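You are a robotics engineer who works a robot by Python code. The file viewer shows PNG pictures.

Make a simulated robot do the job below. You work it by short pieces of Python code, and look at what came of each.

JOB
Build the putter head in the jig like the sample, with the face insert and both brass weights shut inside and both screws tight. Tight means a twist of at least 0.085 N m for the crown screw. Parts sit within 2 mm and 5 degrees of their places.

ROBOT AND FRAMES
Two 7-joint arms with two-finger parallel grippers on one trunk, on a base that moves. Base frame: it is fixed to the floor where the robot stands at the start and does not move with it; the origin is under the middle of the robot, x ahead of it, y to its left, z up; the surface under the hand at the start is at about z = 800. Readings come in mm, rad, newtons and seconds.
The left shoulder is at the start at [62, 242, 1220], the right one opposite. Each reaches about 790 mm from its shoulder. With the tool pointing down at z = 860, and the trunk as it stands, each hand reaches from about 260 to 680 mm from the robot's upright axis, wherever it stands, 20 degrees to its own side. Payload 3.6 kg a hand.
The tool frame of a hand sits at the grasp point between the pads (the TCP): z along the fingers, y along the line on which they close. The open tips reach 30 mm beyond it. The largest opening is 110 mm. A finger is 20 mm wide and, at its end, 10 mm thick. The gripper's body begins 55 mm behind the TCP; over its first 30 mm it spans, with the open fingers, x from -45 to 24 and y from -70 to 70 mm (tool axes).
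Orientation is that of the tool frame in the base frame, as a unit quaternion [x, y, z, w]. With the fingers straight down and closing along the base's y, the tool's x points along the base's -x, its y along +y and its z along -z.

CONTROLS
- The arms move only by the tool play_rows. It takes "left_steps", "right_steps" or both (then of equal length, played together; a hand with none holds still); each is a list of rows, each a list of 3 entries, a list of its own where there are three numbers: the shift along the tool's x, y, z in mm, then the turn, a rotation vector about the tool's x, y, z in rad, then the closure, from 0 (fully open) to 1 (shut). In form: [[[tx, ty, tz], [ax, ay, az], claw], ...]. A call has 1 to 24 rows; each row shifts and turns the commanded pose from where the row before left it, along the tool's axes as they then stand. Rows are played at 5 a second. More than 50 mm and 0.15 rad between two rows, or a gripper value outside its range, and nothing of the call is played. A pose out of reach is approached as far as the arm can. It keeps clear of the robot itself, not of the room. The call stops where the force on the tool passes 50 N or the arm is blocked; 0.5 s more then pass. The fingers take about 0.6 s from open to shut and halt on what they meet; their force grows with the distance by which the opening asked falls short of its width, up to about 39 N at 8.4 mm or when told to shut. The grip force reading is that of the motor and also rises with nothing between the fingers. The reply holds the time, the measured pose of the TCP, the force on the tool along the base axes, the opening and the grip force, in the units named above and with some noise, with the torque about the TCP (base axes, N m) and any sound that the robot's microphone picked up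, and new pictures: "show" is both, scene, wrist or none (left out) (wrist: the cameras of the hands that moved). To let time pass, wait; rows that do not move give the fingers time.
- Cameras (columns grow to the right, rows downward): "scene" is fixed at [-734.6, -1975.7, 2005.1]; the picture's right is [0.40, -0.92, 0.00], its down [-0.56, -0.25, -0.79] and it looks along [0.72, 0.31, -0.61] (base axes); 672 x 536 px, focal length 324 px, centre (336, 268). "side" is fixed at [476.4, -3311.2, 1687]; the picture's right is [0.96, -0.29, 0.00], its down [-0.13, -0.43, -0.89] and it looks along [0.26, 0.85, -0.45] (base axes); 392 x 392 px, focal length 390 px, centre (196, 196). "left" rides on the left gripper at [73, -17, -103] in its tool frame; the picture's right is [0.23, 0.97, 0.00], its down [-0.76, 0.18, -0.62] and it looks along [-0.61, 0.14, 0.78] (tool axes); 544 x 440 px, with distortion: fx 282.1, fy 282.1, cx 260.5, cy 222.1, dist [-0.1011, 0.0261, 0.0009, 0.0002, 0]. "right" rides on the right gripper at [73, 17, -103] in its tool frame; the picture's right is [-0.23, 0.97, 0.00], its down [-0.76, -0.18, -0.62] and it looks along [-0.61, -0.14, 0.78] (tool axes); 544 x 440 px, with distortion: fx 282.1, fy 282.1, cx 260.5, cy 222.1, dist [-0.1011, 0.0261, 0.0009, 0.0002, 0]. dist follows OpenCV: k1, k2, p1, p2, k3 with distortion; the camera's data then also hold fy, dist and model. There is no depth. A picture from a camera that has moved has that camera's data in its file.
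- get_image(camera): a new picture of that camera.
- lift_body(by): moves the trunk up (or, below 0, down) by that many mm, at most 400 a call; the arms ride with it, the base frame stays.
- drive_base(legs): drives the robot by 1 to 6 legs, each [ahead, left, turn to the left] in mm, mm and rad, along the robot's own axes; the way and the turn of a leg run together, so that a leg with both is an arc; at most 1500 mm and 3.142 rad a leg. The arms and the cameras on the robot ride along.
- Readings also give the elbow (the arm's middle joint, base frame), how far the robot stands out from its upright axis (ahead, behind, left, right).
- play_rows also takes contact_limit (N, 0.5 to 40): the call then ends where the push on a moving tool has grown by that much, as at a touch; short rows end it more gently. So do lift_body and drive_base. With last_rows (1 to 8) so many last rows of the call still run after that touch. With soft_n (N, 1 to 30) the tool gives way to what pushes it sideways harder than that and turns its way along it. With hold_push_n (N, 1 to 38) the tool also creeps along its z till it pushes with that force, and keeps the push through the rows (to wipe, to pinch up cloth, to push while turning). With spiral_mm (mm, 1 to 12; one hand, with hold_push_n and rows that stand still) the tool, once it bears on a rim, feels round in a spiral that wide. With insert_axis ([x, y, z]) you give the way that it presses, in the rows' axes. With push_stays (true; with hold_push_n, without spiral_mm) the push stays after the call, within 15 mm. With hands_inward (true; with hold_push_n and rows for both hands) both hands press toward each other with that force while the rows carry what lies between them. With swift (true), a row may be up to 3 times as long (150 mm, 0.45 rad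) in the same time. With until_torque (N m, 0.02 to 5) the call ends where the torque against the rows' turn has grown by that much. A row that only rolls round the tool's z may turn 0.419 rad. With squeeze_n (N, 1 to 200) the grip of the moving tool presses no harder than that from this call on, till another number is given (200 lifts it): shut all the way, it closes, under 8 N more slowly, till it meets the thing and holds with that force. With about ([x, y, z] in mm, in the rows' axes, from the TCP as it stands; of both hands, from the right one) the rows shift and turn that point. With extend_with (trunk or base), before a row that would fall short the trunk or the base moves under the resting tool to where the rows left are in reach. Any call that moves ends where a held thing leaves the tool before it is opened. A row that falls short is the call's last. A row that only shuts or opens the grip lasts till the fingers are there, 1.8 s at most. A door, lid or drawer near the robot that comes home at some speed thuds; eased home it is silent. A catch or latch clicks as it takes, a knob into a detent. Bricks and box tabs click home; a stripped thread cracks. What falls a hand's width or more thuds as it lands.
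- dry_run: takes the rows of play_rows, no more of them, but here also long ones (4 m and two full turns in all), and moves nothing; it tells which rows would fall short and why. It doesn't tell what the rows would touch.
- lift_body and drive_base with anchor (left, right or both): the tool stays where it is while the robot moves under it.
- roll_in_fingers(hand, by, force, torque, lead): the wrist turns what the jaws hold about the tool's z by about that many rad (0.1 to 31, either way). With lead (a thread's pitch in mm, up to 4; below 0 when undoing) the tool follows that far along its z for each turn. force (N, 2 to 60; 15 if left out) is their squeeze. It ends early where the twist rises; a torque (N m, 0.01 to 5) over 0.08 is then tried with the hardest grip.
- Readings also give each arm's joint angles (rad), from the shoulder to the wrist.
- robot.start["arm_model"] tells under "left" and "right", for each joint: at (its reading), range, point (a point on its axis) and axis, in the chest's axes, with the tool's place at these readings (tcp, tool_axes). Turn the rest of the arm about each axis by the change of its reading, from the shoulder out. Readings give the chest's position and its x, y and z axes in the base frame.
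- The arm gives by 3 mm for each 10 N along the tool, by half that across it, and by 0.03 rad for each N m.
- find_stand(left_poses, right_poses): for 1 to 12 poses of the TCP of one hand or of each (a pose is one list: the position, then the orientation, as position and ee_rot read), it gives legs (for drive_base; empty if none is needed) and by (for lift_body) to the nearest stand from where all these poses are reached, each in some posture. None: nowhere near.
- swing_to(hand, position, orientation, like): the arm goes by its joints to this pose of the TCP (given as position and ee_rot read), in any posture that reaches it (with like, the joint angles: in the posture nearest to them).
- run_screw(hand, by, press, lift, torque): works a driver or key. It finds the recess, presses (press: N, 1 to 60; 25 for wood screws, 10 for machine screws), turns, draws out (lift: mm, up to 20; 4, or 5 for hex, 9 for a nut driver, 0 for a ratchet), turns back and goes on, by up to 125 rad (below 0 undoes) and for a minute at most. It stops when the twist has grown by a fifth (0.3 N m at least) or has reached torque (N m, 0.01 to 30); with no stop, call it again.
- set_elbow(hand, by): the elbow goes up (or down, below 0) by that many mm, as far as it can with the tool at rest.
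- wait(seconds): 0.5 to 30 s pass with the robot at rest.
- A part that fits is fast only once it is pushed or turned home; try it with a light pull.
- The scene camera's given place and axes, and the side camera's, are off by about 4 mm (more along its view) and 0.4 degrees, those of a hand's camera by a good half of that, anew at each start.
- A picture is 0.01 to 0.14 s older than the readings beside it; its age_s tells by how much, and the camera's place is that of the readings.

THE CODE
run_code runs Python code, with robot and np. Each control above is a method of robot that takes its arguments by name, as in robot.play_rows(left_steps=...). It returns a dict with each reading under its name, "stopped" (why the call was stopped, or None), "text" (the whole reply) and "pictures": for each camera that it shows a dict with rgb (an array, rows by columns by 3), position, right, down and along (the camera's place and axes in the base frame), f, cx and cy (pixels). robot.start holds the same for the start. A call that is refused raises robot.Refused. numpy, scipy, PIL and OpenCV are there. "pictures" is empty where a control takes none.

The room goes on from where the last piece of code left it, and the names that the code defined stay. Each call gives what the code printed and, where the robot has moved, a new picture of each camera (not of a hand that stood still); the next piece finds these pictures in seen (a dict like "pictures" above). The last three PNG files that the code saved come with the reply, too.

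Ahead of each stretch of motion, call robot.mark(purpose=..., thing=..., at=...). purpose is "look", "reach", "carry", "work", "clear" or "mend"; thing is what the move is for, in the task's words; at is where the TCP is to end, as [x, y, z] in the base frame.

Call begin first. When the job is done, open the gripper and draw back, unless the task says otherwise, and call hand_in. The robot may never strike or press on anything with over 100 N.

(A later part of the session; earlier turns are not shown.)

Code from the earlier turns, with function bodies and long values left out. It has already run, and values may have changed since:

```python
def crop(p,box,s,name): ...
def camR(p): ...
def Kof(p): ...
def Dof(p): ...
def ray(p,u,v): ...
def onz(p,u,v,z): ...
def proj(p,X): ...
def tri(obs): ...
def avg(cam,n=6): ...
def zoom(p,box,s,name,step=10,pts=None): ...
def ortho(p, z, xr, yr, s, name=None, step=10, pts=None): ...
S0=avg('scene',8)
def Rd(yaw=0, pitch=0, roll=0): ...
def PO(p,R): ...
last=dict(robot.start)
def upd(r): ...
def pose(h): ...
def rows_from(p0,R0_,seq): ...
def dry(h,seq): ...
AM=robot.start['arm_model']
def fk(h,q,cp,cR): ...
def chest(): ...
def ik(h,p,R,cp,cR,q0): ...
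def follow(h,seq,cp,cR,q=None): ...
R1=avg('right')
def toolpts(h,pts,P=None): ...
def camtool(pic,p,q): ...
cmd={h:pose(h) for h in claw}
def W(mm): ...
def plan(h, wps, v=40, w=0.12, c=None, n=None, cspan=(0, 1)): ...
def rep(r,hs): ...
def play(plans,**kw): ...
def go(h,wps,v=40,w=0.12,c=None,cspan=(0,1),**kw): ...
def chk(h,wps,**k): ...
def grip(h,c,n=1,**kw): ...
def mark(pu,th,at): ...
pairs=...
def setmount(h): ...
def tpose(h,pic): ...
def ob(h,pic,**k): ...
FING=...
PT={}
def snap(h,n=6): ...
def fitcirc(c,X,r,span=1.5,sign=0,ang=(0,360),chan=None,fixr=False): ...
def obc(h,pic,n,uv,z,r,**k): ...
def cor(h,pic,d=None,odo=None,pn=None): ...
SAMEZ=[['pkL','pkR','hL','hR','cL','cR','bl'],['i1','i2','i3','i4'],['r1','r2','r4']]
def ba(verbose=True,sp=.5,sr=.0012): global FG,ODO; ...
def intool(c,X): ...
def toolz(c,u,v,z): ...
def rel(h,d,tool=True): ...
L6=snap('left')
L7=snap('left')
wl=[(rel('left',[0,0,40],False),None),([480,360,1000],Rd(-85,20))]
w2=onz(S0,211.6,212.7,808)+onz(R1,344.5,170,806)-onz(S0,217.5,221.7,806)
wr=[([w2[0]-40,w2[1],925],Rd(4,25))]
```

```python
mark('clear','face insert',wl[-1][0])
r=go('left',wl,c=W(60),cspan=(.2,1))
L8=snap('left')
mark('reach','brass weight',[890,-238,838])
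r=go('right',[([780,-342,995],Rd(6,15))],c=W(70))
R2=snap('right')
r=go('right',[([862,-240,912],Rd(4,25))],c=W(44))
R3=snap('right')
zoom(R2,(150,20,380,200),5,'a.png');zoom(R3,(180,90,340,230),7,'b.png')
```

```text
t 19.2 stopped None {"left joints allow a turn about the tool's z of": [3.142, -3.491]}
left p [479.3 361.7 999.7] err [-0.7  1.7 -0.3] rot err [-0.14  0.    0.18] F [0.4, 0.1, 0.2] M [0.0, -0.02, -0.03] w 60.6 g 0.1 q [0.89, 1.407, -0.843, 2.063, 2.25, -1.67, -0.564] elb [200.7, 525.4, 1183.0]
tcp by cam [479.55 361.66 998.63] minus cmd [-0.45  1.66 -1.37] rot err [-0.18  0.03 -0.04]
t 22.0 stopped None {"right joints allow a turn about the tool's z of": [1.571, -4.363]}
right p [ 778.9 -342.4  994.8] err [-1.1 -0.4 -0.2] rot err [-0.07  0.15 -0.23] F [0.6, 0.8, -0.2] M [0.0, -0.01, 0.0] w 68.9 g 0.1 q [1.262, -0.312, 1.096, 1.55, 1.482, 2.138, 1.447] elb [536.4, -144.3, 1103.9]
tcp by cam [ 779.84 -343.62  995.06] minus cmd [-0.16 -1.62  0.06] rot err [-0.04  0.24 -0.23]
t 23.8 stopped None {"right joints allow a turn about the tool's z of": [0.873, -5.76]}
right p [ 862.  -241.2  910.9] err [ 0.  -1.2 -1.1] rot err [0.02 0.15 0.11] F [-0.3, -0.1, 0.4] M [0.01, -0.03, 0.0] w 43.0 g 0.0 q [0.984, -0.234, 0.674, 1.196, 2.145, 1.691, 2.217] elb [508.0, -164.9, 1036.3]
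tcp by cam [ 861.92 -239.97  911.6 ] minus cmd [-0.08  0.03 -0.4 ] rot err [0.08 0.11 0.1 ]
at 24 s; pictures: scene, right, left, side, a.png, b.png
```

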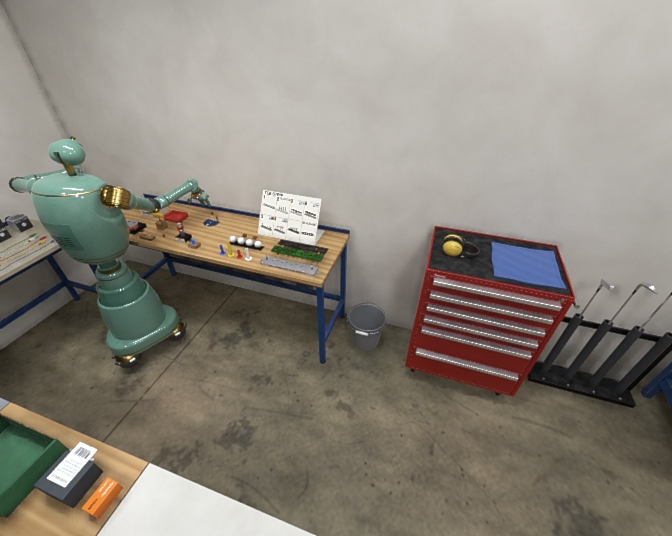

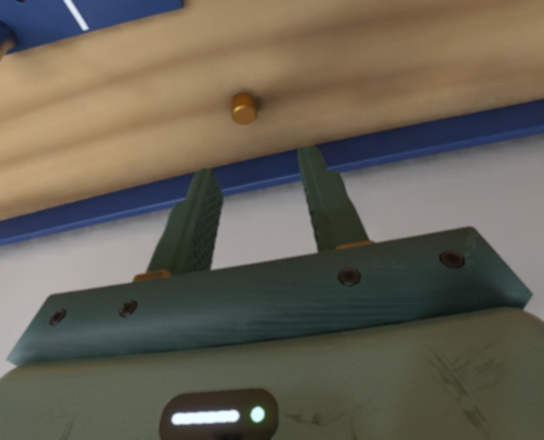

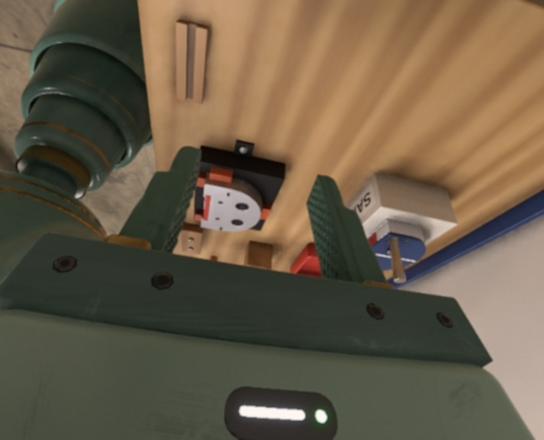

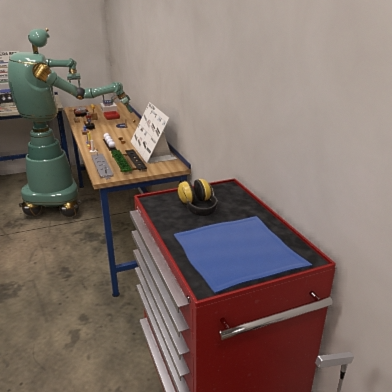

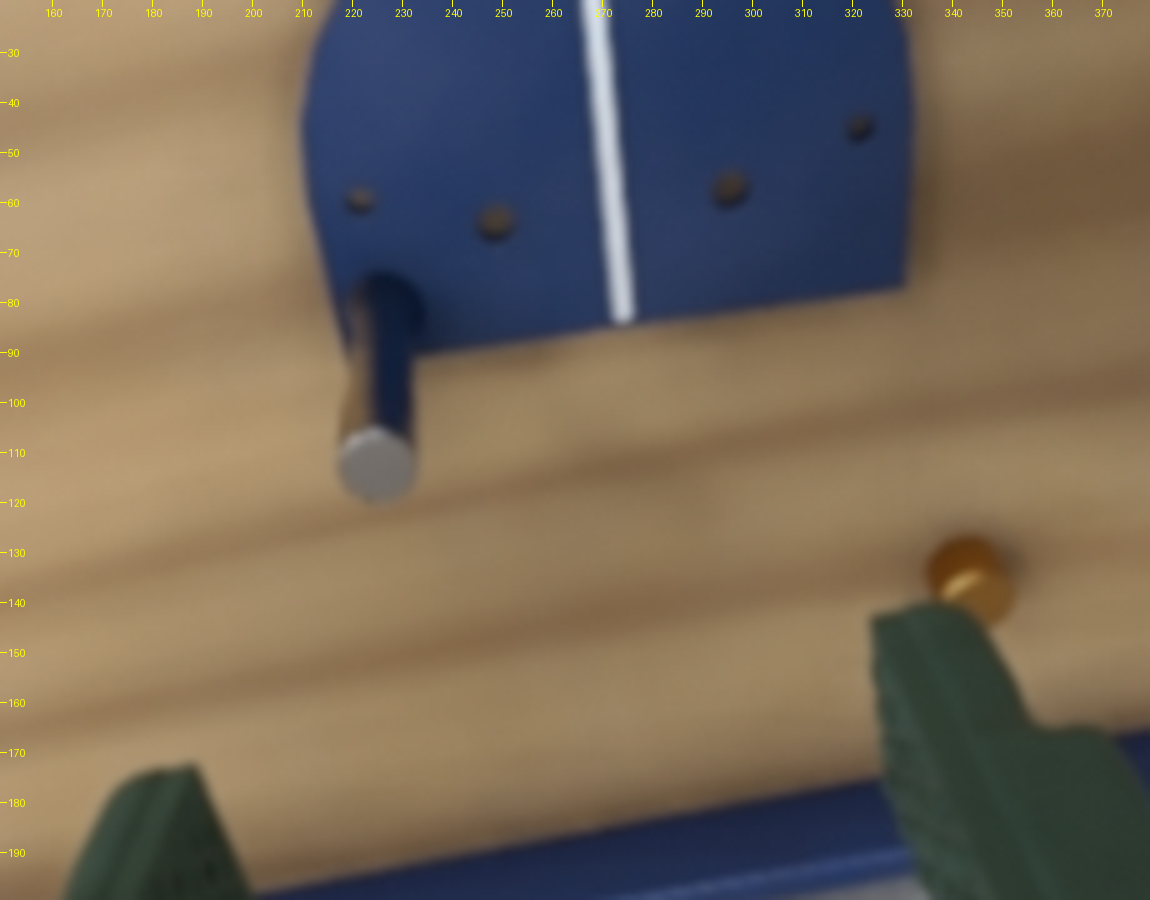

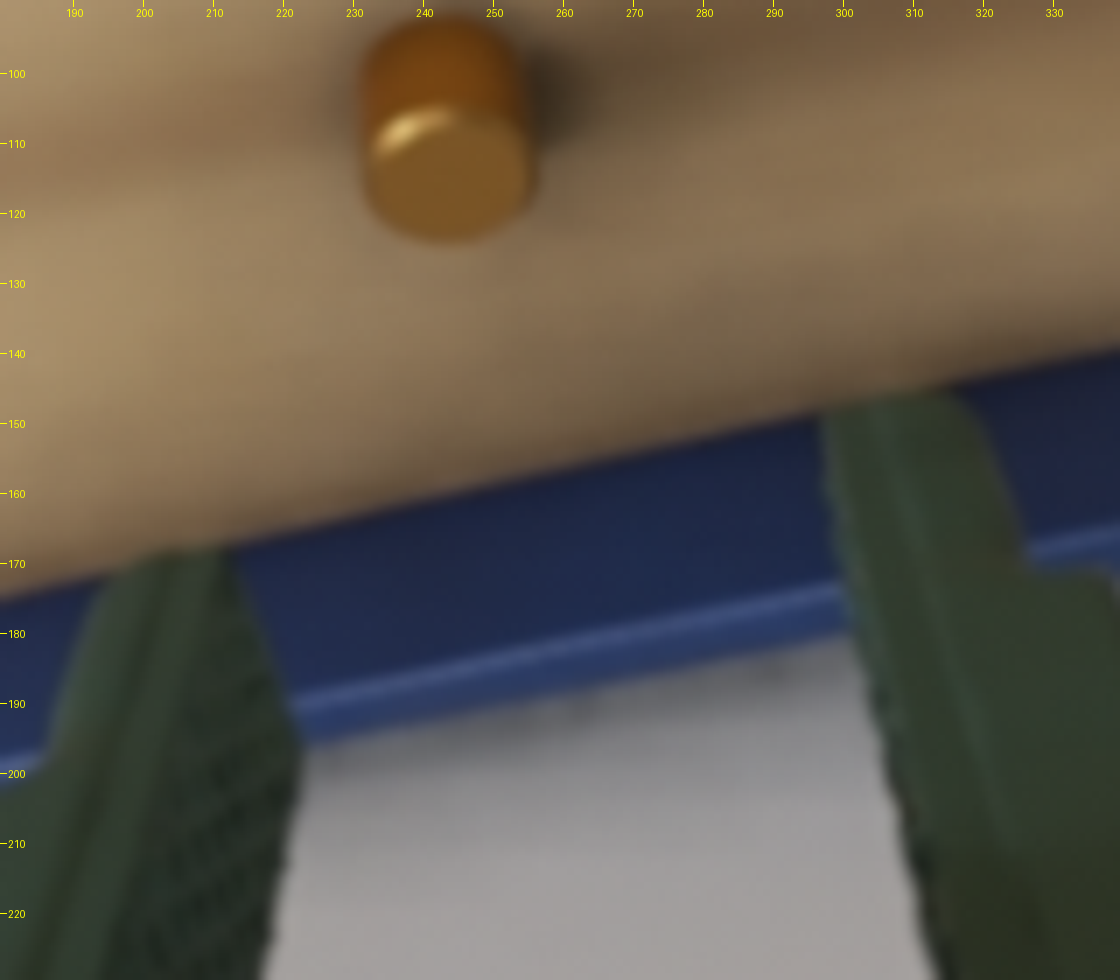

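```python
zoom(R3,(0,0,200,70),7,'a.png');zoom(R1,(120,165,200,245),8,'b.png');zoom(R2,(160,155,240,235),8,'c.png')
```

```text
at 24 s; pictures: a.png, b.png, c.png
```

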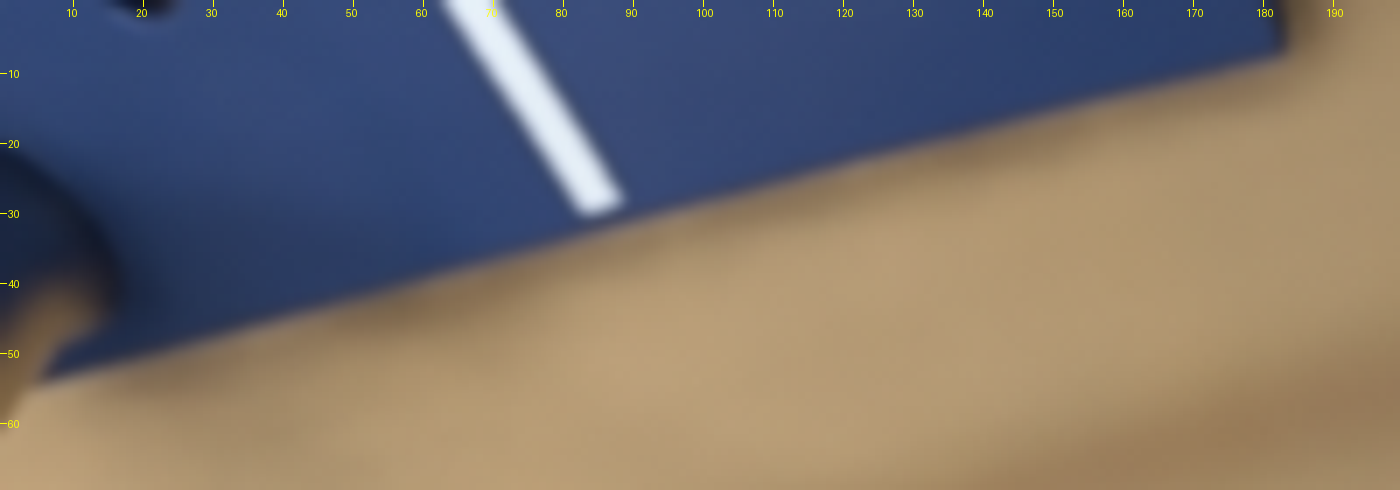

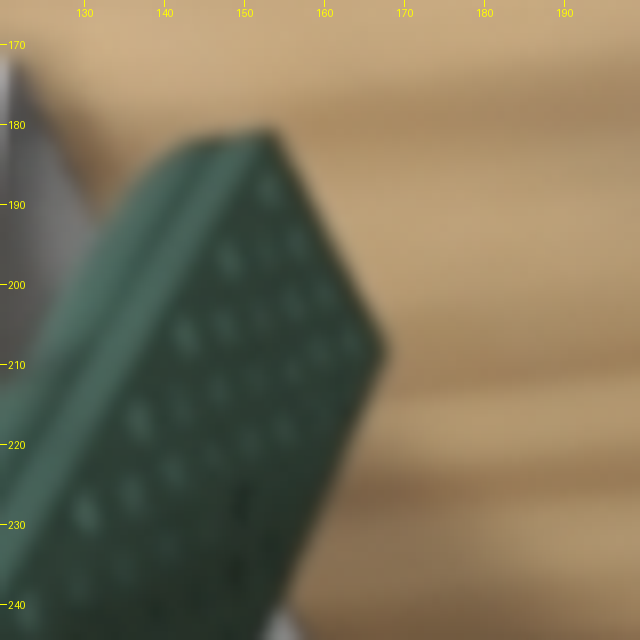

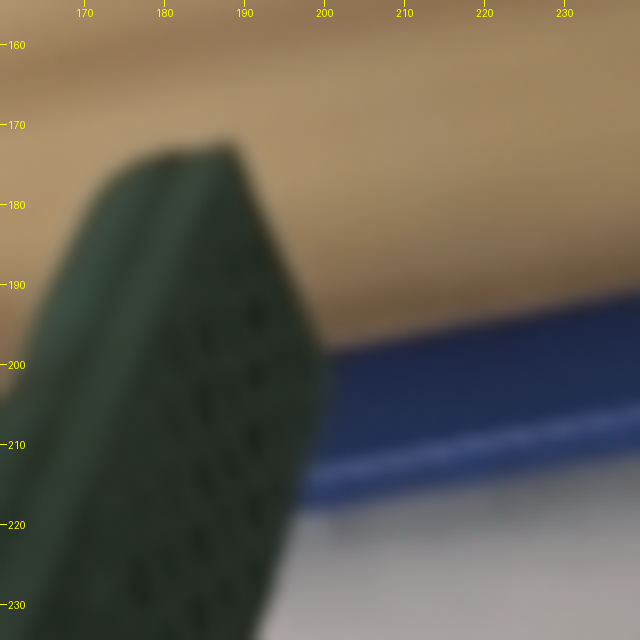

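```python
FING+=[('right',R1,1,-1,109.7,154,180),('right',R1,-1,-1,109.7,168.5,208),('right',R1,1,1,109.7,364.7,134.5),('right',R1,-1,1,109.7,365,168.5),
 ('right',R2,1,-1,69.5,189.2,171.8),('right',R2,-1,-1,69.5,201.3,201),('right',R2,1,1,69.5,323.3,143),('right',R3,1,-1,43.5,212,167.3),('right',R3,-1,-1,43.5,223,197),('right',R3,1,1,43.5,296.3,148.3)]
ob('right',R1,ht=(353.8,188.3),cpA=(346,156.5),csA=(360.8,161),ccA=(337.7,175.7))
ob('right',R2,ht=(224.8,112.6),cpA=(221.5,59.7),csA=(248.5,64.2),csB=(295.3,57.5),cpB=(321.3,45),ccB=(330.7,77),st=(274.2,84),w2=(344.5,139.3))
ob('right',R3,ccB=(183.3,7.3),st=(85.8,29.8),w2=(243.7,114.3))
SAMEZ.append(['cpA','csA','csB','cpB','ccA','ccB','st'])
print([camtool(*x)[0] for x in pairs['right']]);print(np.mean([camtool(*x)[0] for x in pairs['left']],0))
setmount('right');setmount('left')
ba(['ht','cpA','csA','ccB','st','w2','pkL','pkR'])
def cyl(X,r,z0,z1,n=24): return [[X[0]+r*np.cos(a),X[1]+r*np.sin(a),z] for z in(z0,z1) for a in np.linspace(0,2*np.pi,n,endpoint=False)]
c=cor('right',R3);zoom(c,(220,80,270,130),16,'a.png',5,pts=cyl(PT['w2'],8.5,802,PT['w2'][2]))
zoom(cor('right',R2),(320,115,370,165),16,'b.png',5,pts=cyl(PT['w2'],8.5,802,PT['w2'][2]))
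```

```text
[array([  71.9 ,   17.9 , -100.96]), array([  74.01,   17.49, -101.5 ]), array([  74.1 ,   17.51, -101.5 ]), array([  72.17,   15.96, -102.32]), array([  72.93,   18.53, -102.75])]
[  73.65777778  -16.71111111 -102.96666667]
L [-0.34  1.65  0.73] [-0.06 -0.04 -0.31] R [-2.39  0.41  1.14] [-0.06 -0.27  0.14] fing [-0.42  0.51 -0.28] odo [-5.7330e-01  1.1659e+00  6.0000e-04] cost 51.0 95 sd [0.43 0.44 0.78] [0.45 0.45 0.88]
{'L0': [-0.0, 0.0, 0.1], 'L1': [-0.4, 0.0, -0.2], 'L4': [0.4, -0.3, 0.3], 'L5': [-0.2, -0.1, -0.1], 'L2': [-0.3, 0.4, -0.1], 'L3': [0.5, -0.1, 0.1], 'R1': [0.2, -0.3, -0.0], 'R2': [-0.1, 0.7, 0.3], 'R3': [-0.1, -0.4, -0.3]}
pkR [512.9 104.6 850.5] [0.5 0.7 1.3] [0.1, 0.3, 0.3, 0.1]
pkL [509.3 148.  850.5] [0.5 0.5 1.3] [0.1, 0.1, 0.1, 0.0]
ht [ 813.1 -367.9  860. ] [1.2 0.7 1.8] [0.2, 0.1]
cpA [ 792.3 -367.7  803. ] [0.9 0.7 1.5] [0.3, 0.2]
csA [ 800.4 -343.7  803. ] [0.9 0.7 1.5] [0.2, 0.1]
ccB [ 824.4 -265.1  803. ] [1.  0.5 1.5] [0.2, 0.1]
st [ 823.3 -321.7  803. ] [0.9 0.7 1.5] [0.3, 0.1]
w2 [ 897.2 -246.4  812.2] [1.8 0.6 2. ] [0.4, 0.2]
at 24 s; pictures: a.png, b.png
```

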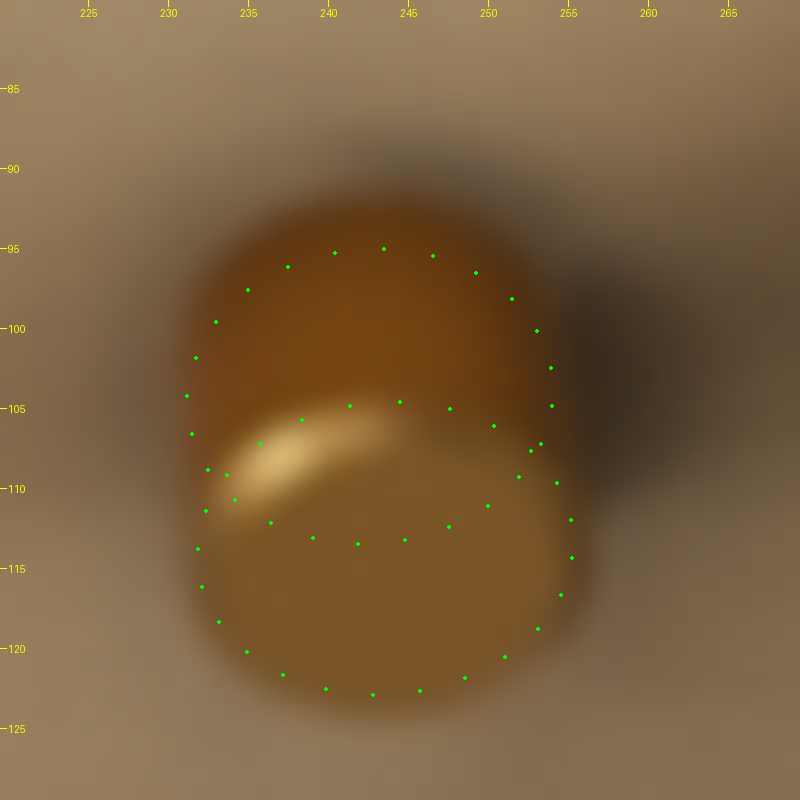

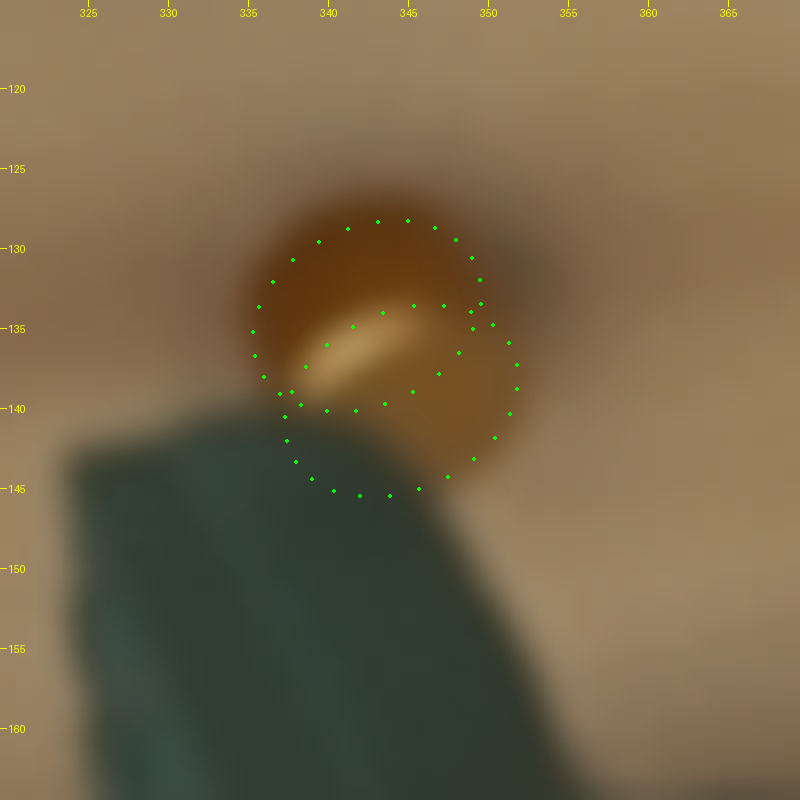

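```python
def tcp_for(X,R,pt): return np.array(X,float)-R.apply(pt)
for th in (16,18,20,22):
    R=Rd(2,th);g=tcp_for([896.3,-246.4,807.3],R,[4,0,30]);print(th,g.round(1));chk('right',[(g+[-4,0,22],R),(g,R)])
```

```text
16 [ 891.9 -246.6  837.2]
right 5 every row is in reach
18 [ 890.8 -246.6  837.1]
right 5 every row is in reach
20 [ 889.8 -246.6  836.9]
right 5 every row is in reach
22 [ 888.8 -246.7  836.6]
right 5 every row is in reach
at 24 s; pictures: scene, side
```

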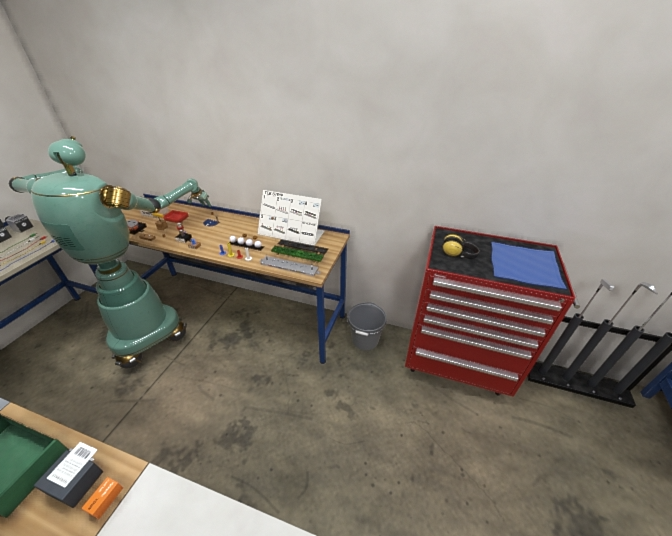

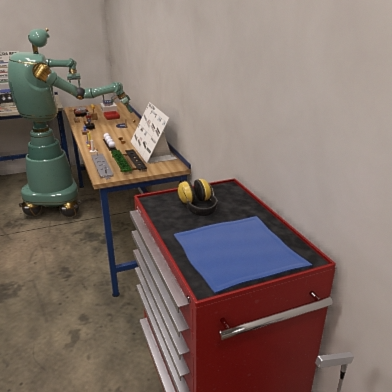

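```python
Rw=Rd(2,19);g=tcp_for([896.3,-246.4,807.3],Rw,[4,0,30])
r=go('right',[(g+[-2,0,18],Rw)],v=25,c=W(34));print(last['chest position'])
R4=snap('right');c=cor('right',R4)
zoom(c,(210,100,310,200),9,'a.png',5,pts=cyl([896.3,-246.4],8.8,799.5,813.5))
```

```text
t 25.2 stopped None {"right joints allow a turn about the tool's z of": [0.524, -5.76]}
right p [ 887.1 -247.3  854.7] err [-1.2 -0.7 -0.3] rot err [ 0.   -0.11  0.09] F [0.0, 0.3, 0.6] M [0.04, -0.03, 0.01] w 34.9 g 0.0 q [1.119, -0.08, 0.733, 0.681, 2.175, 1.428, 2.482] elb [541.9, -213.1, 1071.5]
[211.6, -28.0, 1222.7]
tcp by cam [ 888.   -246.74  854.47] minus cmd [-0.32 -0.13 -0.5 ] rot err [0.02 0.01 0.2 ]
at 25 s; pictures: scene, right, side, a.png
```

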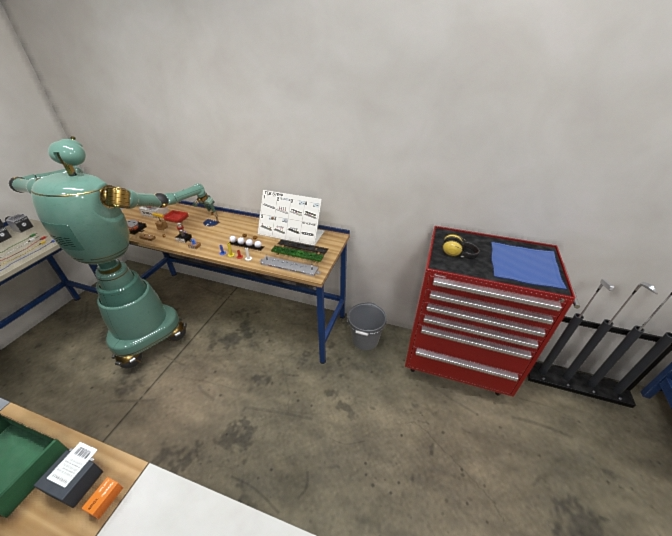

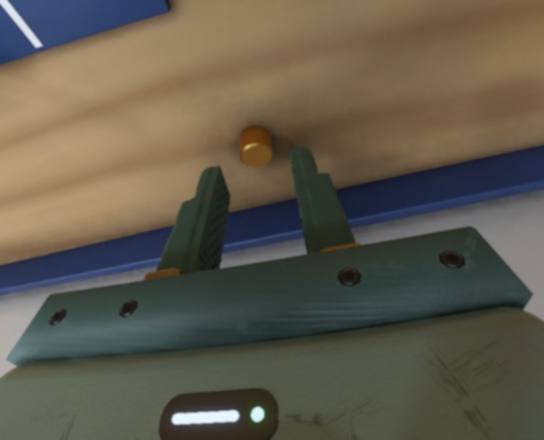

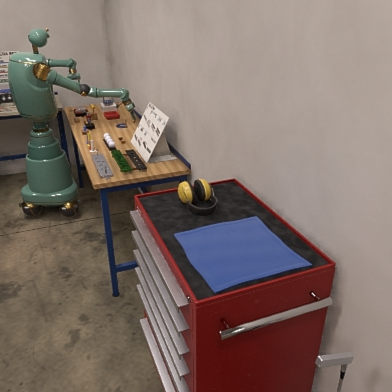

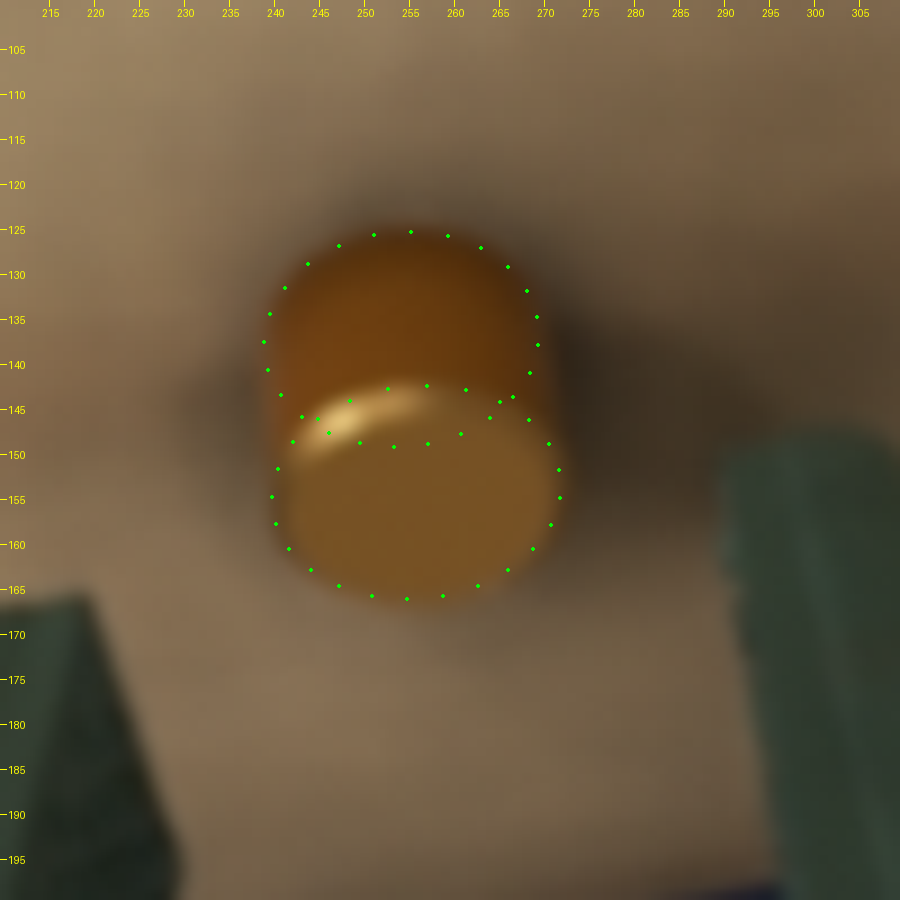

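```python
zoom(R4,(20,0,190,60),8,'a.png')
```

```text
at 25 s; pictures: a.png
```

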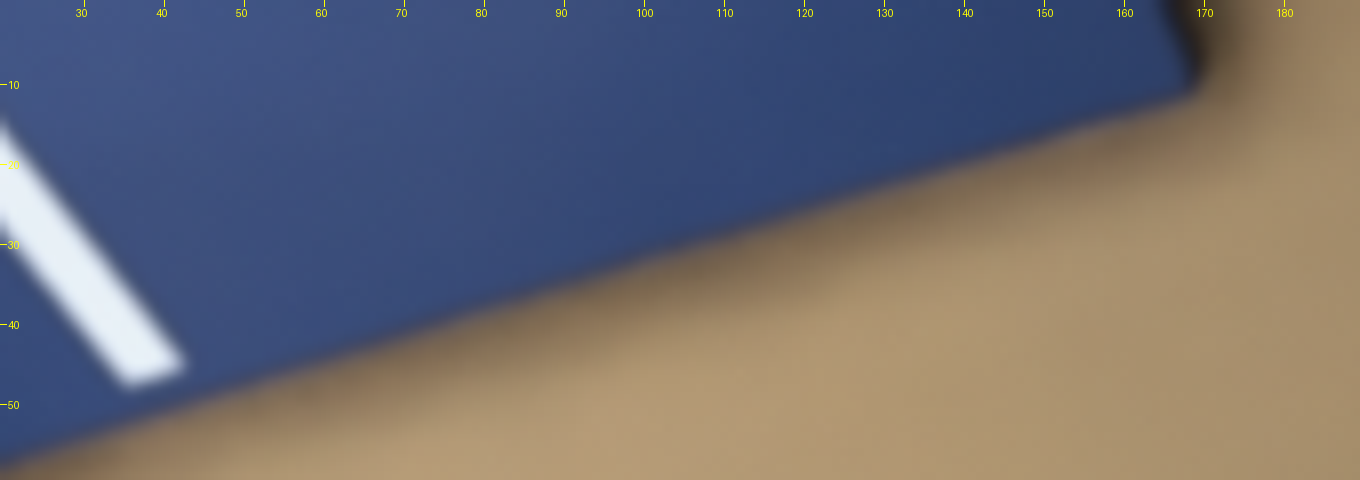

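```python
ob('right',R4,ccB=(168.6,11.3),st=(39.2,47),w2=(256,155))
ba(['ht','ccB','st','w2'])
```

```text
L [-0.33  1.65  0.69] [-0.06 -0.04 -0.31] R [-2.34  0.18  1.06] [-0.13 -0.28  0.1 ] fing [-0.42  0.51 -0.32] odo [-5.7330e-01  1.1662e+00  6.0000e-04] cost 56.8 101 sd [0.43 0.44 0.78] [0.41 0.39 0.86]
{'L0': [-0.0, 0.0, 0.1], 'L1': [-0.4, 0.0, -0.2], 'L4': [0.4, -0.3, 0.3], 'L5': [-0.2, -0.1, -0.1], 'L2': [-0.3, 0.4, -0.1], 'L3': [0.5, -0.1, 0.1], 'R1': [0.2, -0.2, 0.0], 'R2': [-0.1, 0.8, 0.3], 'R3': [-0.4, -0.5, -0.1], 'R4': [0.3, -0.0, -0.3]}
ht [ 812.7 -367.5  860.7] [1.1 0.6 1.7] [0.2, 0.1]
ccB [ 823.7 -265.1  804.1] [0.7 0.4 1.2] [0.2, 0.3, 0.2]
st [ 822.6 -321.2  804.1] [0.7 0.6 1.2] [0.4, 0.1, 0.3]
w2 [ 896.1 -246.4  813.8] [1.5 0.4 1.7] [0.5, 0.1, 0.3]
at 25 s; pictures: none, as the robot has not moved
```

```python
g=tcp_for([896.3,-246.3,807.8],Rw,[4,0,30])
mark('reach','brass weight',g)
r=go('right',[(g,Rw)],v=12,c=W(28))
r=grip('right',1,squeeze_n=15)
R5=snap('right');c=cor('right',R5)
zoom(c,(210,120,310,220),9,'a.png',5,pts=cyl([896.1,-246.4],9,799.8,813.8))
```

```text
t 26.0 stopped None {"right joints allow a turn about the tool's z of": [0.349, -5.76]}
right p [ 891.6 -246.6  836.5] err [ 1.3 -0.1 -1. ] rot err [-0.02 -0.    0.2 ] F [-0.2, -0.4, 0.3] M [0.0, -0.05, 0.05] w 27.8 g 0.1 q [1.138, -0.047, 0.75, 0.562, 2.192, 1.328, 2.548] elb [547.2, -224.1, 1076.4]
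t 27.0 stopped None {'left_mean force': [-0.03, -0.16, -0.07], 'right_mean force': [0.14, 0.16, -0.02], "right joints allow a turn about the tool's z of": [0.349, -5.76]}
right p [ 891.3 -246.4  836.3] err [ 1.   0.1 -1.2] rot err [-0.02 -0.    0.2 ] F [0.1, 0.4, -0.1] M [0.01, 0.03, -0.01] w 16.7 g 14.7 q [1.138, -0.047, 0.75, 0.56, 2.192, 1.328, 2.55] elb [543.6, -224.2, 1074.3]
tcp by cam [ 889.8  -245.98  836.37] minus cmd [-0.52  0.53 -1.1 ] rot err [0.03 0.01 0.17]
at 27 s; pictures: scene, right, side, a.png
```

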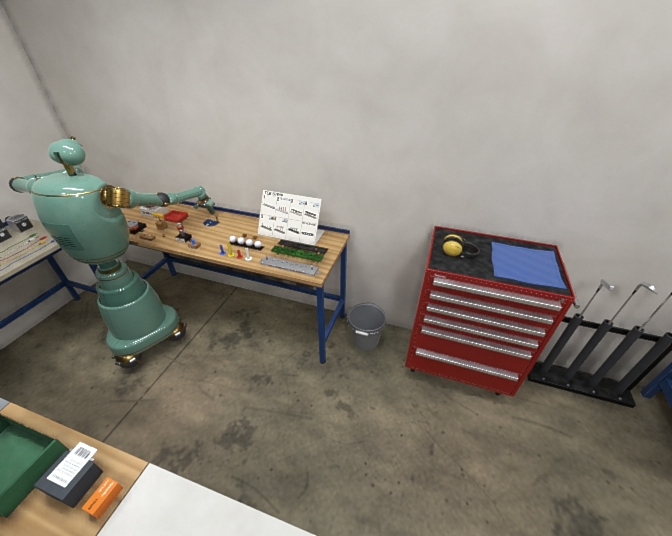

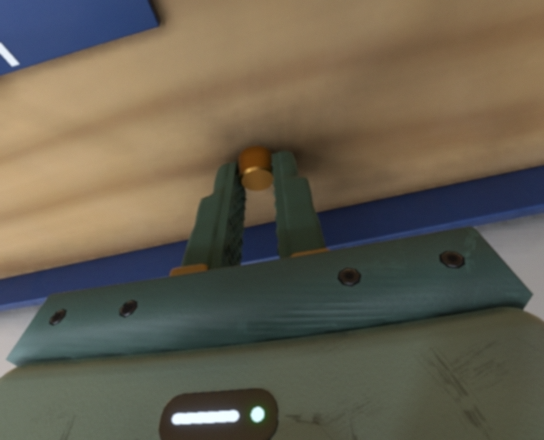

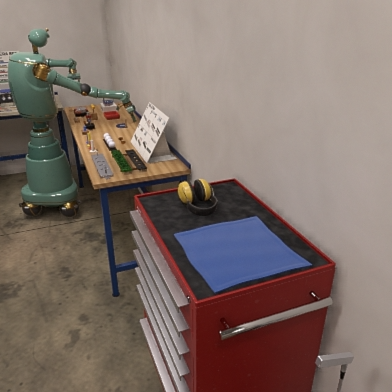

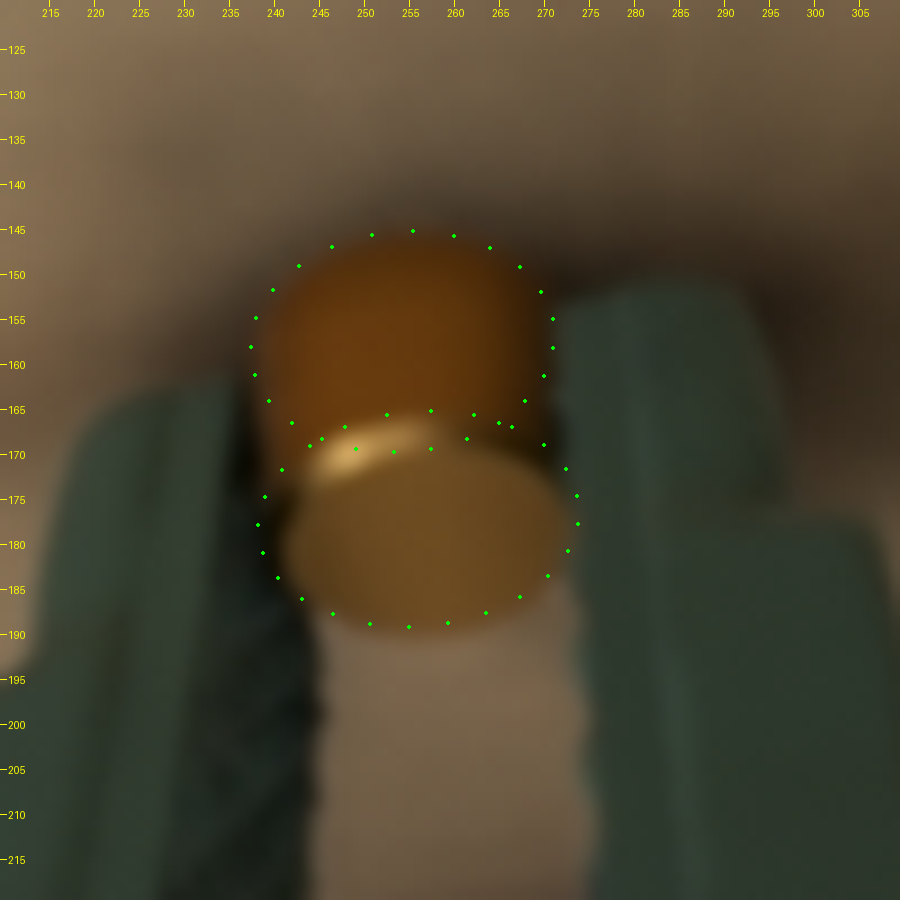

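```python
wb=intool(c,[897.0,-246.2,799.8]);print(wb)
for yaw in (30,50,70):
    R=Rd(yaw,19);t=tcp_for(PT['pkL']+[0,0,15],R,wb)
    wp=[(g+[-5,0,35],Rw),([820,-190,975],Rd(12,19)),([600,40,1000],Rd(yaw-8,19)),(t+[0,0,25],R),(t,R)]
    print(yaw,t.round());chk('right',wp)
R=Rd(50,19);t=tcp_for(PT['pkL']+[0,0,15],R,wb)
wp=[(g+[-5,0,35],Rw),([820,-190,975],Rd(12,19)),([600,40,1000],Rd(42,19)),(t+[0,0,25],R),(t,R)]
print(dry('right',wp+[([500,0,960],Rd(30)),([510,-158,900],Rd(20)),([510,-158,838],Rd(20))]))
cp,cR=chest()
q=follow('right',[('w',a,b) for a,b in wp],cp,cR)
# all postures at the pocket
def postures(h,p,R,n=40):
    lo,hi=np.array(AM[h]['range']).T;out=[];rg=np.random.default_rng(0)
    for i in range(n):
        q,e=ik(h,np.array(p,float),R,cp,cR,rg.uniform(lo,hi))
        if e<1: out.append((q,fk(h,q,cp,cR)[2][3]))
    for q,e in sorted(out,key=lambda x:(x[0][5]>0,x[0][2])): print(q.round(2),e.round())
postures('right',t,R)
```

```text
[ 5.10942214 -0.5064278  36.91951575]
30 [503. 145. 902.]
right 19 right hand would fall short: row 19 (row 19: the arm would meet the robot's body; short by 14.0 mm and 0.0 rad; another posture of the arm reaches the last pose; with extend_with the robot looks for a place from which the rows are in reach)
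50 [504. 143. 902.]
right 19 right hand would fall short: row 17 (row 17: the arm would meet the robot's body; short by 23.0 mm and 0.017 rad; another posture of the arm reaches the last pose; with extend_with the robot looks for a place from which the rows are in reach)
70 [506. 141. 902.]
right 19 right hand would fall short: row 17 (row 17: the arm would meet the robot's body; short by 9.0 mm and 0.0 rad; another posture of the arm reaches the last pose; with extend_with the robot looks for a place from which the rows are in reach)
right hand would fall short: row 4, 6, 7 (row 4: the arm would meet the robot's body; short by 40.0 mm and 0.035 rad; another posture of the arm reaches the last pose; with extend_with the robot looks for a place from which the rows are in reach)
right w [ 1.11 -0.11  0.72  0.78  2.14  1.52  2.43] 0.0 elbow [ 538. -202. 1068.]
right w [ 1.01 -0.36  0.58  1.4   1.84  2.13  1.9 ] 0.0 elbow [ 499. -128. 1053.]
right w [ 0.48 -0.39 -0.44  1.96  1.66  2.85  1.69] 15.2 elbow [ 373. -113.  965.]
right w [ 0.36 -0.39 -0.82  1.78  2.06  2.44  2.3 ] 0.0 elbow [ 333. -112.  953.]
right w [ 0.3  -0.39 -0.8   1.75  2.12  2.29  2.37] 0.0 elbow [ 317. -115.  948.]
[ 2.07 -0.39 -2.35  1.75  1.52 -0.66  1.75] [ 512.  -81. 1306.]
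[ 2.07 -0.39 -2.35  1.75  1.52 -0.66  1.76] [ 512.  -81. 1306.]
[ 1.52 -0.06 -1.87  1.75  1.43 -1.42  1.67] [ 563. -165. 1160.]
[ 1.17 -0.01 -1.56  1.75  1.35 -1.81  1.59] [ 534. -185. 1068.]
[ 0.72 -0.11 -1.15  1.75  1.14 -2.21  1.39] [ 442. -172.  974.]
[ 0.3  -0.39 -0.8   1.75  0.65 -2.29  0.9 ] [ 317. -115.  948.]
[ 0.3  -0.39 -0.8   1.75  0.65 -2.29  0.9 ] [ 317. -115.  948.]
[ 0.3  -0.39 -0.8   1.75  0.65 -2.29  0.89] [ 317. -115.  948.]
[ 0.3  -0.39 -0.8   1.75  0.65 -2.29  0.89] [ 317. -115.  948.]
[ 2.07 -0.39 -2.34  1.75 -1.96  0.66 -1.73] [ 512.  -81. 1306.]
[ 2.07 -0.39 -2.34  1.75 -1.96  0.66 -1.73] [ 512.  -81. 1306.]
[ 1.93 -0.27 -2.23  1.75 -2.11  0.88 -1.87] [ 539. -109. 1273.]
[ 1.53 -0.07 -1.88  1.75 -2.52  1.41 -2.27] [ 563. -164. 1163.]
[ 0.3  -0.39 -0.8   1.75  2.12  2.29  2.36] [ 317. -115.  948.]
[ 0.3  -0.39 -0.8   1.75  2.12  2.29  2.36] [ 317. -115.  948.]
at 27 s; pictures: scene, side
```

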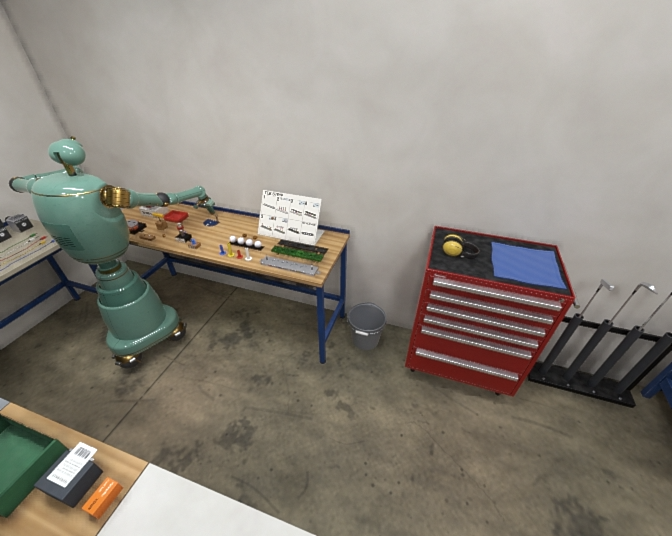

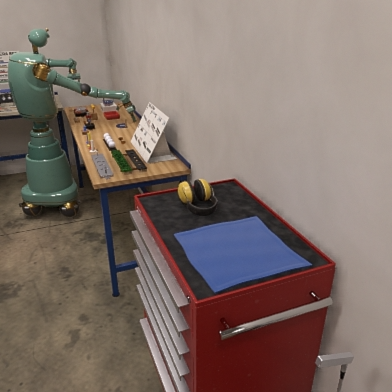

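```python
Rp=Rd(45,19);tp=tcp_for(PT['pkL']+[0,0,15],Rp,wb)
lift=[(g+[-5,0,35],Rw),([800,-215,985],Rd(8,19))]
qa=follow('right',[('w',a,b) for a,b in lift],cp,cR)
ps=tp+[10,-20,90]
qb,e=ik('right',ps,Rp,cp,cR,np.array([1.3,0,-1.55,1.8,1.5,-1.9,1.6]));print(qb.round(2),e)
for s in np.linspace(0,1,11):
    p,R,pts=fk('right',qa+(qb-qa)*s,cp,cR);print(round(s,1),p.round(),R.apply([0,0,1]).round(2),pts[3].round(),pts[5].round())
chk('right',lift)
q=follow('right',[('pk',tp,Rp),('up',[500,0,980],Rd(30)),('w1',[510,-158,838],Rd(20)),('up',[500,0,980],Rd(30)),('pk',[513,105,885],Rd(45)),('up',[600,-100,1000],Rd(0)),('crown',[812,-367,860],Rd(-45)),('up',[650,-100,1020],Rd(45)),('crown',[465,167,905],Rd(140))],cp,cR,qb)
```

```text
right w [ 1.11 -0.11  0.72  0.78  2.14  1.52  2.43] 0.0 elbow [ 538. -202. 1068.]
right w [ 0.99 -0.38  0.62  1.54  1.74  2.22  1.81] 0.0 elbow [ 493. -124. 1048.]
[ 1.41  0.03 -1.5   1.89  1.65 -1.94  1.83] 0.0006798218127385298
0.0 [ 800. -215.  985.] [ 0.32  0.05 -0.95] [ 493. -124. 1048.] [ 739. -224. 1165.]
0.1 [ 848. -257. 1097.] [ 0.61 -0.36 -0.7 ] [ 505. -129. 1060.] [ 731. -189. 1230.]
0.2 [ 865. -253. 1245.] [ 0.81 -0.55 -0.2 ] [ 515. -134. 1071.] [ 711. -148. 1283.]
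0.3 [ 836. -191. 1393.] [ 0.81 -0.46  0.38] [ 524. -139. 1082.] [ 682. -104. 1322.]
0.4 [ 759.  -81. 1496.] [ 0.59 -0.12  0.8 ] [ 531. -144. 1092.] [ 647.  -59. 1343.]
0.5 [ 653.   47. 1522.] [0.23 0.33 0.91] [ 538. -150. 1101.] [ 609.  -16. 1348.]
0.6 [ 549.  161. 1464.] [-0.12  0.73  0.67] [ 544. -156. 1110.] [ 572.   22. 1336.]
0.7 [ 474.  229. 1344.] [-0.33  0.93  0.18] [ 550. -163. 1117.] [ 537.   53. 1310.]
0.8 [ 446.  239. 1200.] [-0.33  0.87 -0.38] [ 555. -171. 1125.] [ 508.   74. 1271.]
0.9 [ 464.  196. 1073.] [-0.11  0.59 -0.8 ] [ 560. -181. 1131.] [ 486.   83. 1224.]
1.0 [514. 123. 992.] [ 0.23  0.23 -0.95] [ 565. -192. 1138.] [ 470.   80. 1172.]
right 7 every row is in reach
right pk [ 1.22 -0.03 -1.61  1.74  1.36 -1.8   1.71] 0.0 elbow [ 538. -179. 1080.]
right up [ 1.53  0.31 -1.59  2.09  2.03 -1.93  2.05] 0.0 elbow [ 580. -278. 1170.]
right w1 [ 1.13  0.84 -1.67  2.2   1.46 -1.67  1.77] 0.0 elbow [ 498. -439. 1095.]
right up [ 1.55  0.31 -1.61  2.09  2.02 -1.9   2.04] 0.0 elbow [ 581. -278. 1177.]
right pk [ 1.3  -0.01 -1.63  1.58  1.76 -1.84  1.59] 0.0 elbow [ 549. -181. 1100.]
right up [ 1.62  0.67 -1.59  2.02  2.09 -1.86  2.12] 0.0 elbow [ 559. -386. 1202.]
right crown [ 1.33  0.72 -1.47  0.79  1.92 -1.52  1.47] 0.0 elbow [ 538. -404. 1135.]
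right up [ 1.61  0.63 -1.51  1.83  2.16 -1.96  1.22] 0.0 elbow [ 563. -376. 1202.]
right crown [ 1.23 -0.24 -1.56  1.45  1.77 -2.01  0.06] 0.0 elbow [ 516. -118. 1089.]
at 27 s; pictures: scene, side
```

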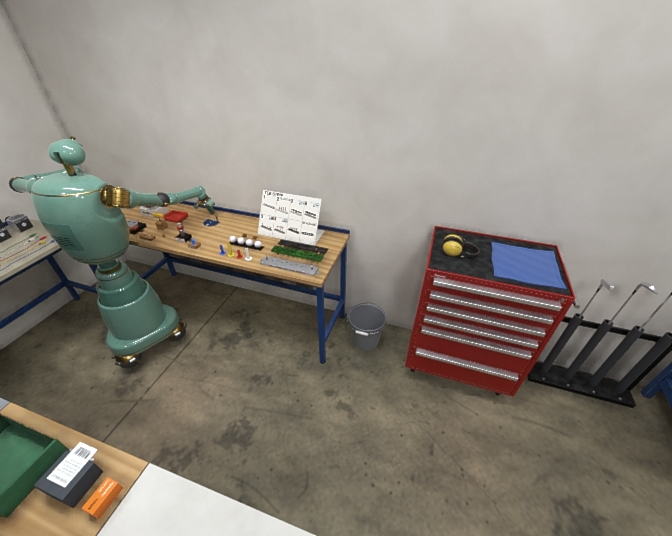

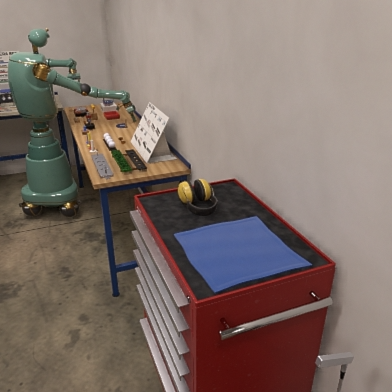

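```python
print('rail',onz(cor('right',R3),260,156,800),'wall foot',onz(S0,420,330,0),onz(S0,350,303,0))
def rodr(a,t):
    K=np.array([[0,-a[2],a[1]],[a[2],0,-a[0]],[-a[1],a[0],0]]);return np.eye(3)+np.sin(t)[:,None,None]*K+(1-np.cos(t))[:,None,None]*(K@K)
def fkv(h,Q):
    m=AM[h];n=len(Q);R=np.tile(cR.as_matrix(),(n,1,1));t=np.tile(cp,(n,1));pts=[]
    for i in range(7):
        a=np.array(m['axis'][i]);a/=np.linalg.norm(a);p=np.array(m['point'][i]);pts.append(R@p+t)
        Ri=rodr(a,Q[:,i]-m['at'][i]);t=np.einsum('nij,nj->ni',R,p-Ri@p)+t;R=R@Ri
    return R@np.array(m['tcp'])+t,R@np.array(m['tool_axes']).T,pts
HP=np.array([[0,0,45],[95,17,-103],[0,70,-60],[0,-70,-60]])
def pathinfo(qs):
    Q=np.vstack([a+(b-a)*np.linspace(0,1,12)[:,None] for a,b in zip(qs[:-1],qs[1:])]);p,R,pts=fkv('right',Q)
    H=p[:,None]+np.einsum('nij,kj->nki',R,HP)
    return p,R,pts,H
from scipy.optimize import minimize
lift=[(g+[-5,0,35],Rw),([835,-190,990],Rd(8,25))]
qa=follow('right',[('w',a,b) for a,b in lift],cp,cR)
def cost(x):
    p,R,pts,H=pathinfo([qa,x,qb]);L=np.linalg.norm(np.diff(p,axis=0),axis=1).sum();tilt=np.degrees(np.arccos(-R[:,2,2])).max()
    dl=np.linalg.norm(H-[480,360,1050],axis=2).min()
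    return L+6*tilt+20*max(0,H[:,:,0].max()-930)+20*max(0,945-H[:,:,2].min())+20*max(0,190-dl)+10*max(0,1020-pts[3][:,2].min())+60*(np.abs(x-qa).max()+np.abs(x-qb).max())
lo,hi=np.array(AM['right']['range']).T;rg=np.random.default_rng(1);res=[]
for i in range(12):
    s=minimize(cost,np.clip((qa+qb)/2+rg.normal(0,.5,7),lo+.15,hi-.15),method='Nelder-Mead',bounds=list(zip(lo+.12,hi-.12)),options=dict(maxfev=1500));res.append((s.fun,s.x))
res.sort(key=lambda x:x[0]);print([(round(a),b.round(2)) for a,b in res[:4]])
qm=res[0][1];p,R,pts,H=pathinfo([qa,qm,qb])
for i in range(len(p)): print(p[i].round(),R[i][:,2].round(2),pts[3][i].round(),H[i].min(0).round(),H[i].max(0).round())
```

```text
rail [ 960.941217   -242.14964234  800.        ] wall foot [ 1149.48885564 -1895.51281165     0.        ] [ 1.21389720e+03 -1.26262599e+03  2.27373675e-13]
right w [ 1.11 -0.11  0.72  0.78  2.14  1.52  2.43] 0.0 elbow [ 538. -202. 1068.]
right w [ 1.02 -0.37  0.59  1.43  1.92  2.01  2.03] 0.0 elbow [ 498. -124. 1055.]
[(2242, array([ 0.93, -0.15, -1.09,  1.6 ,  2.74,  0.66,  1.54])), (2255, array([ 0.92, -0.2 , -1.11,  1.6 ,  2.54,  0.32,  1.47])), (2302, array([ 0.91, -0.23, -1.15,  1.61,  2.38,  0.14,  1.43])), (2358, array([ 1.32,  0.25, -1.67,  2.17,  2.09,  1.47,  2.88]))]
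[ 835. -190.  990.] [ 0.42  0.06 -0.91] [ 498. -124. 1055.] [ 704. -263.  949.] [ 854. -124. 1044.]
[ 857. -177. 1031.] [ 0.56 -0.02 -0.83] [ 499. -126. 1054.] [ 721. -242.  994.] [ 883. -110. 1095.]
[ 874. -153. 1074.] [ 0.69 -0.06 -0.72] [ 499. -128. 1053.] [ 737. -209. 1041.] [ 905.  -91. 1146.]
[ 883. -120. 1114.] [ 0.81 -0.06 -0.59] [ 499. -130. 1051.] [ 751. -170. 1088.] [ 919.  -68. 1192.]
[ 883.  -77. 1151.] [ 0.9  -0.02 -0.44] [ 499. -132. 1049.] [ 761. -148. 1123.] [ 923.  -40. 1231.]
[ 874.  -27. 1181.] [ 0.95  0.06 -0.3 ] [ 498. -134. 1047.] [ 766. -117. 1136.] [ 916.   -8. 1262.]
[ 854.   29. 1202.] [ 0.97  0.18 -0.17] [ 497. -136. 1043.] [ 765.  -79. 1145.] [ 898.   37. 1280.]
[ 824.   87. 1214.] [ 0.95  0.31 -0.06] [ 495. -139. 1039.] [ 755.  -36. 1147.] [ 866.  101. 1287.]
[ 783.  144. 1213.] [0.89 0.46 0.03] [ 493. -141. 1035.] [ 723.   11. 1143.] [ 823.  165. 1280.]
[ 734.  197. 1202.] [0.79 0.61 0.08] [ 491. -145. 1030.] [ 667.   58. 1132.] [ 769.  225. 1262.]
[ 677.  243. 1179.] [0.65 0.75 0.1 ] [ 488. -148. 1025.] [ 606.  103. 1113.] [ 706.  276. 1233.]
[ 613.  278. 1147.] [0.49 0.87 0.1 ] [ 485. -153. 1020.] [ 542.  143. 1087.] [ 635.  317. 1195.]
[ 613.  278. 1147.] [0.49 0.87 0.1 ] [ 485. -153. 1020.] [ 542.  143. 1087.] [ 635.  317. 1195.]
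[ 577.  283. 1191.] [0.33 0.9  0.29] [ 495. -156. 1029.] [ 499.  149. 1135.] [ 615.  324. 1227.]
[ 529.  284. 1219.] [0.1  0.91 0.4 ] [ 504. -159. 1038.] [ 455.  152. 1177.] [ 590.  325. 1257.]
[ 475.  281. 1226.] [-0.15  0.9   0.4 ] [ 513. -162. 1048.] [ 415.  151. 1199.] [ 553.  321. 1272.]
[ 425.  272. 1213.] [-0.39  0.87  0.31] [ 521. -165. 1058.] [ 385.  148. 1170.] [ 511.  311. 1272.]
[ 385.  258. 1183.] [-0.57  0.81  0.12] [ 529. -168. 1069.] [ 359.  141. 1134.] [ 468.  295. 1255.]
[ 362.  241. 1140.] [-0.67  0.73 -0.12] [ 536. -172. 1080.] [ 331.  131. 1095.] [ 431.  274. 1227.]
[ 358.  219. 1092.] [-0.66  0.64 -0.39] [ 543. -176. 1091.] [ 328.  118. 1060.] [ 406.  248. 1190.]
[ 375.  196. 1046.] [-0.55  0.54 -0.64] [ 549. -179. 1102.] [ 351.  102. 1018.] [ 422.  220. 1149.]
[ 411.  171. 1011.] [-0.34  0.43 -0.83] [ 555. -183. 1114.] [360.  85. 974.] [ 463.  194. 1111.]
[459. 147. 992.] [-0.07  0.33 -0.94] [ 560. -187. 1126.] [383.  67. 949.] [ 508.  177. 1079.]
[514. 123. 992.] [ 0.23  0.23 -0.95] [ 565. -192. 1138.] [415.  48. 950.] [ 550.  159. 1059.]
at 27 s; pictures: none, as the robot has not moved
```

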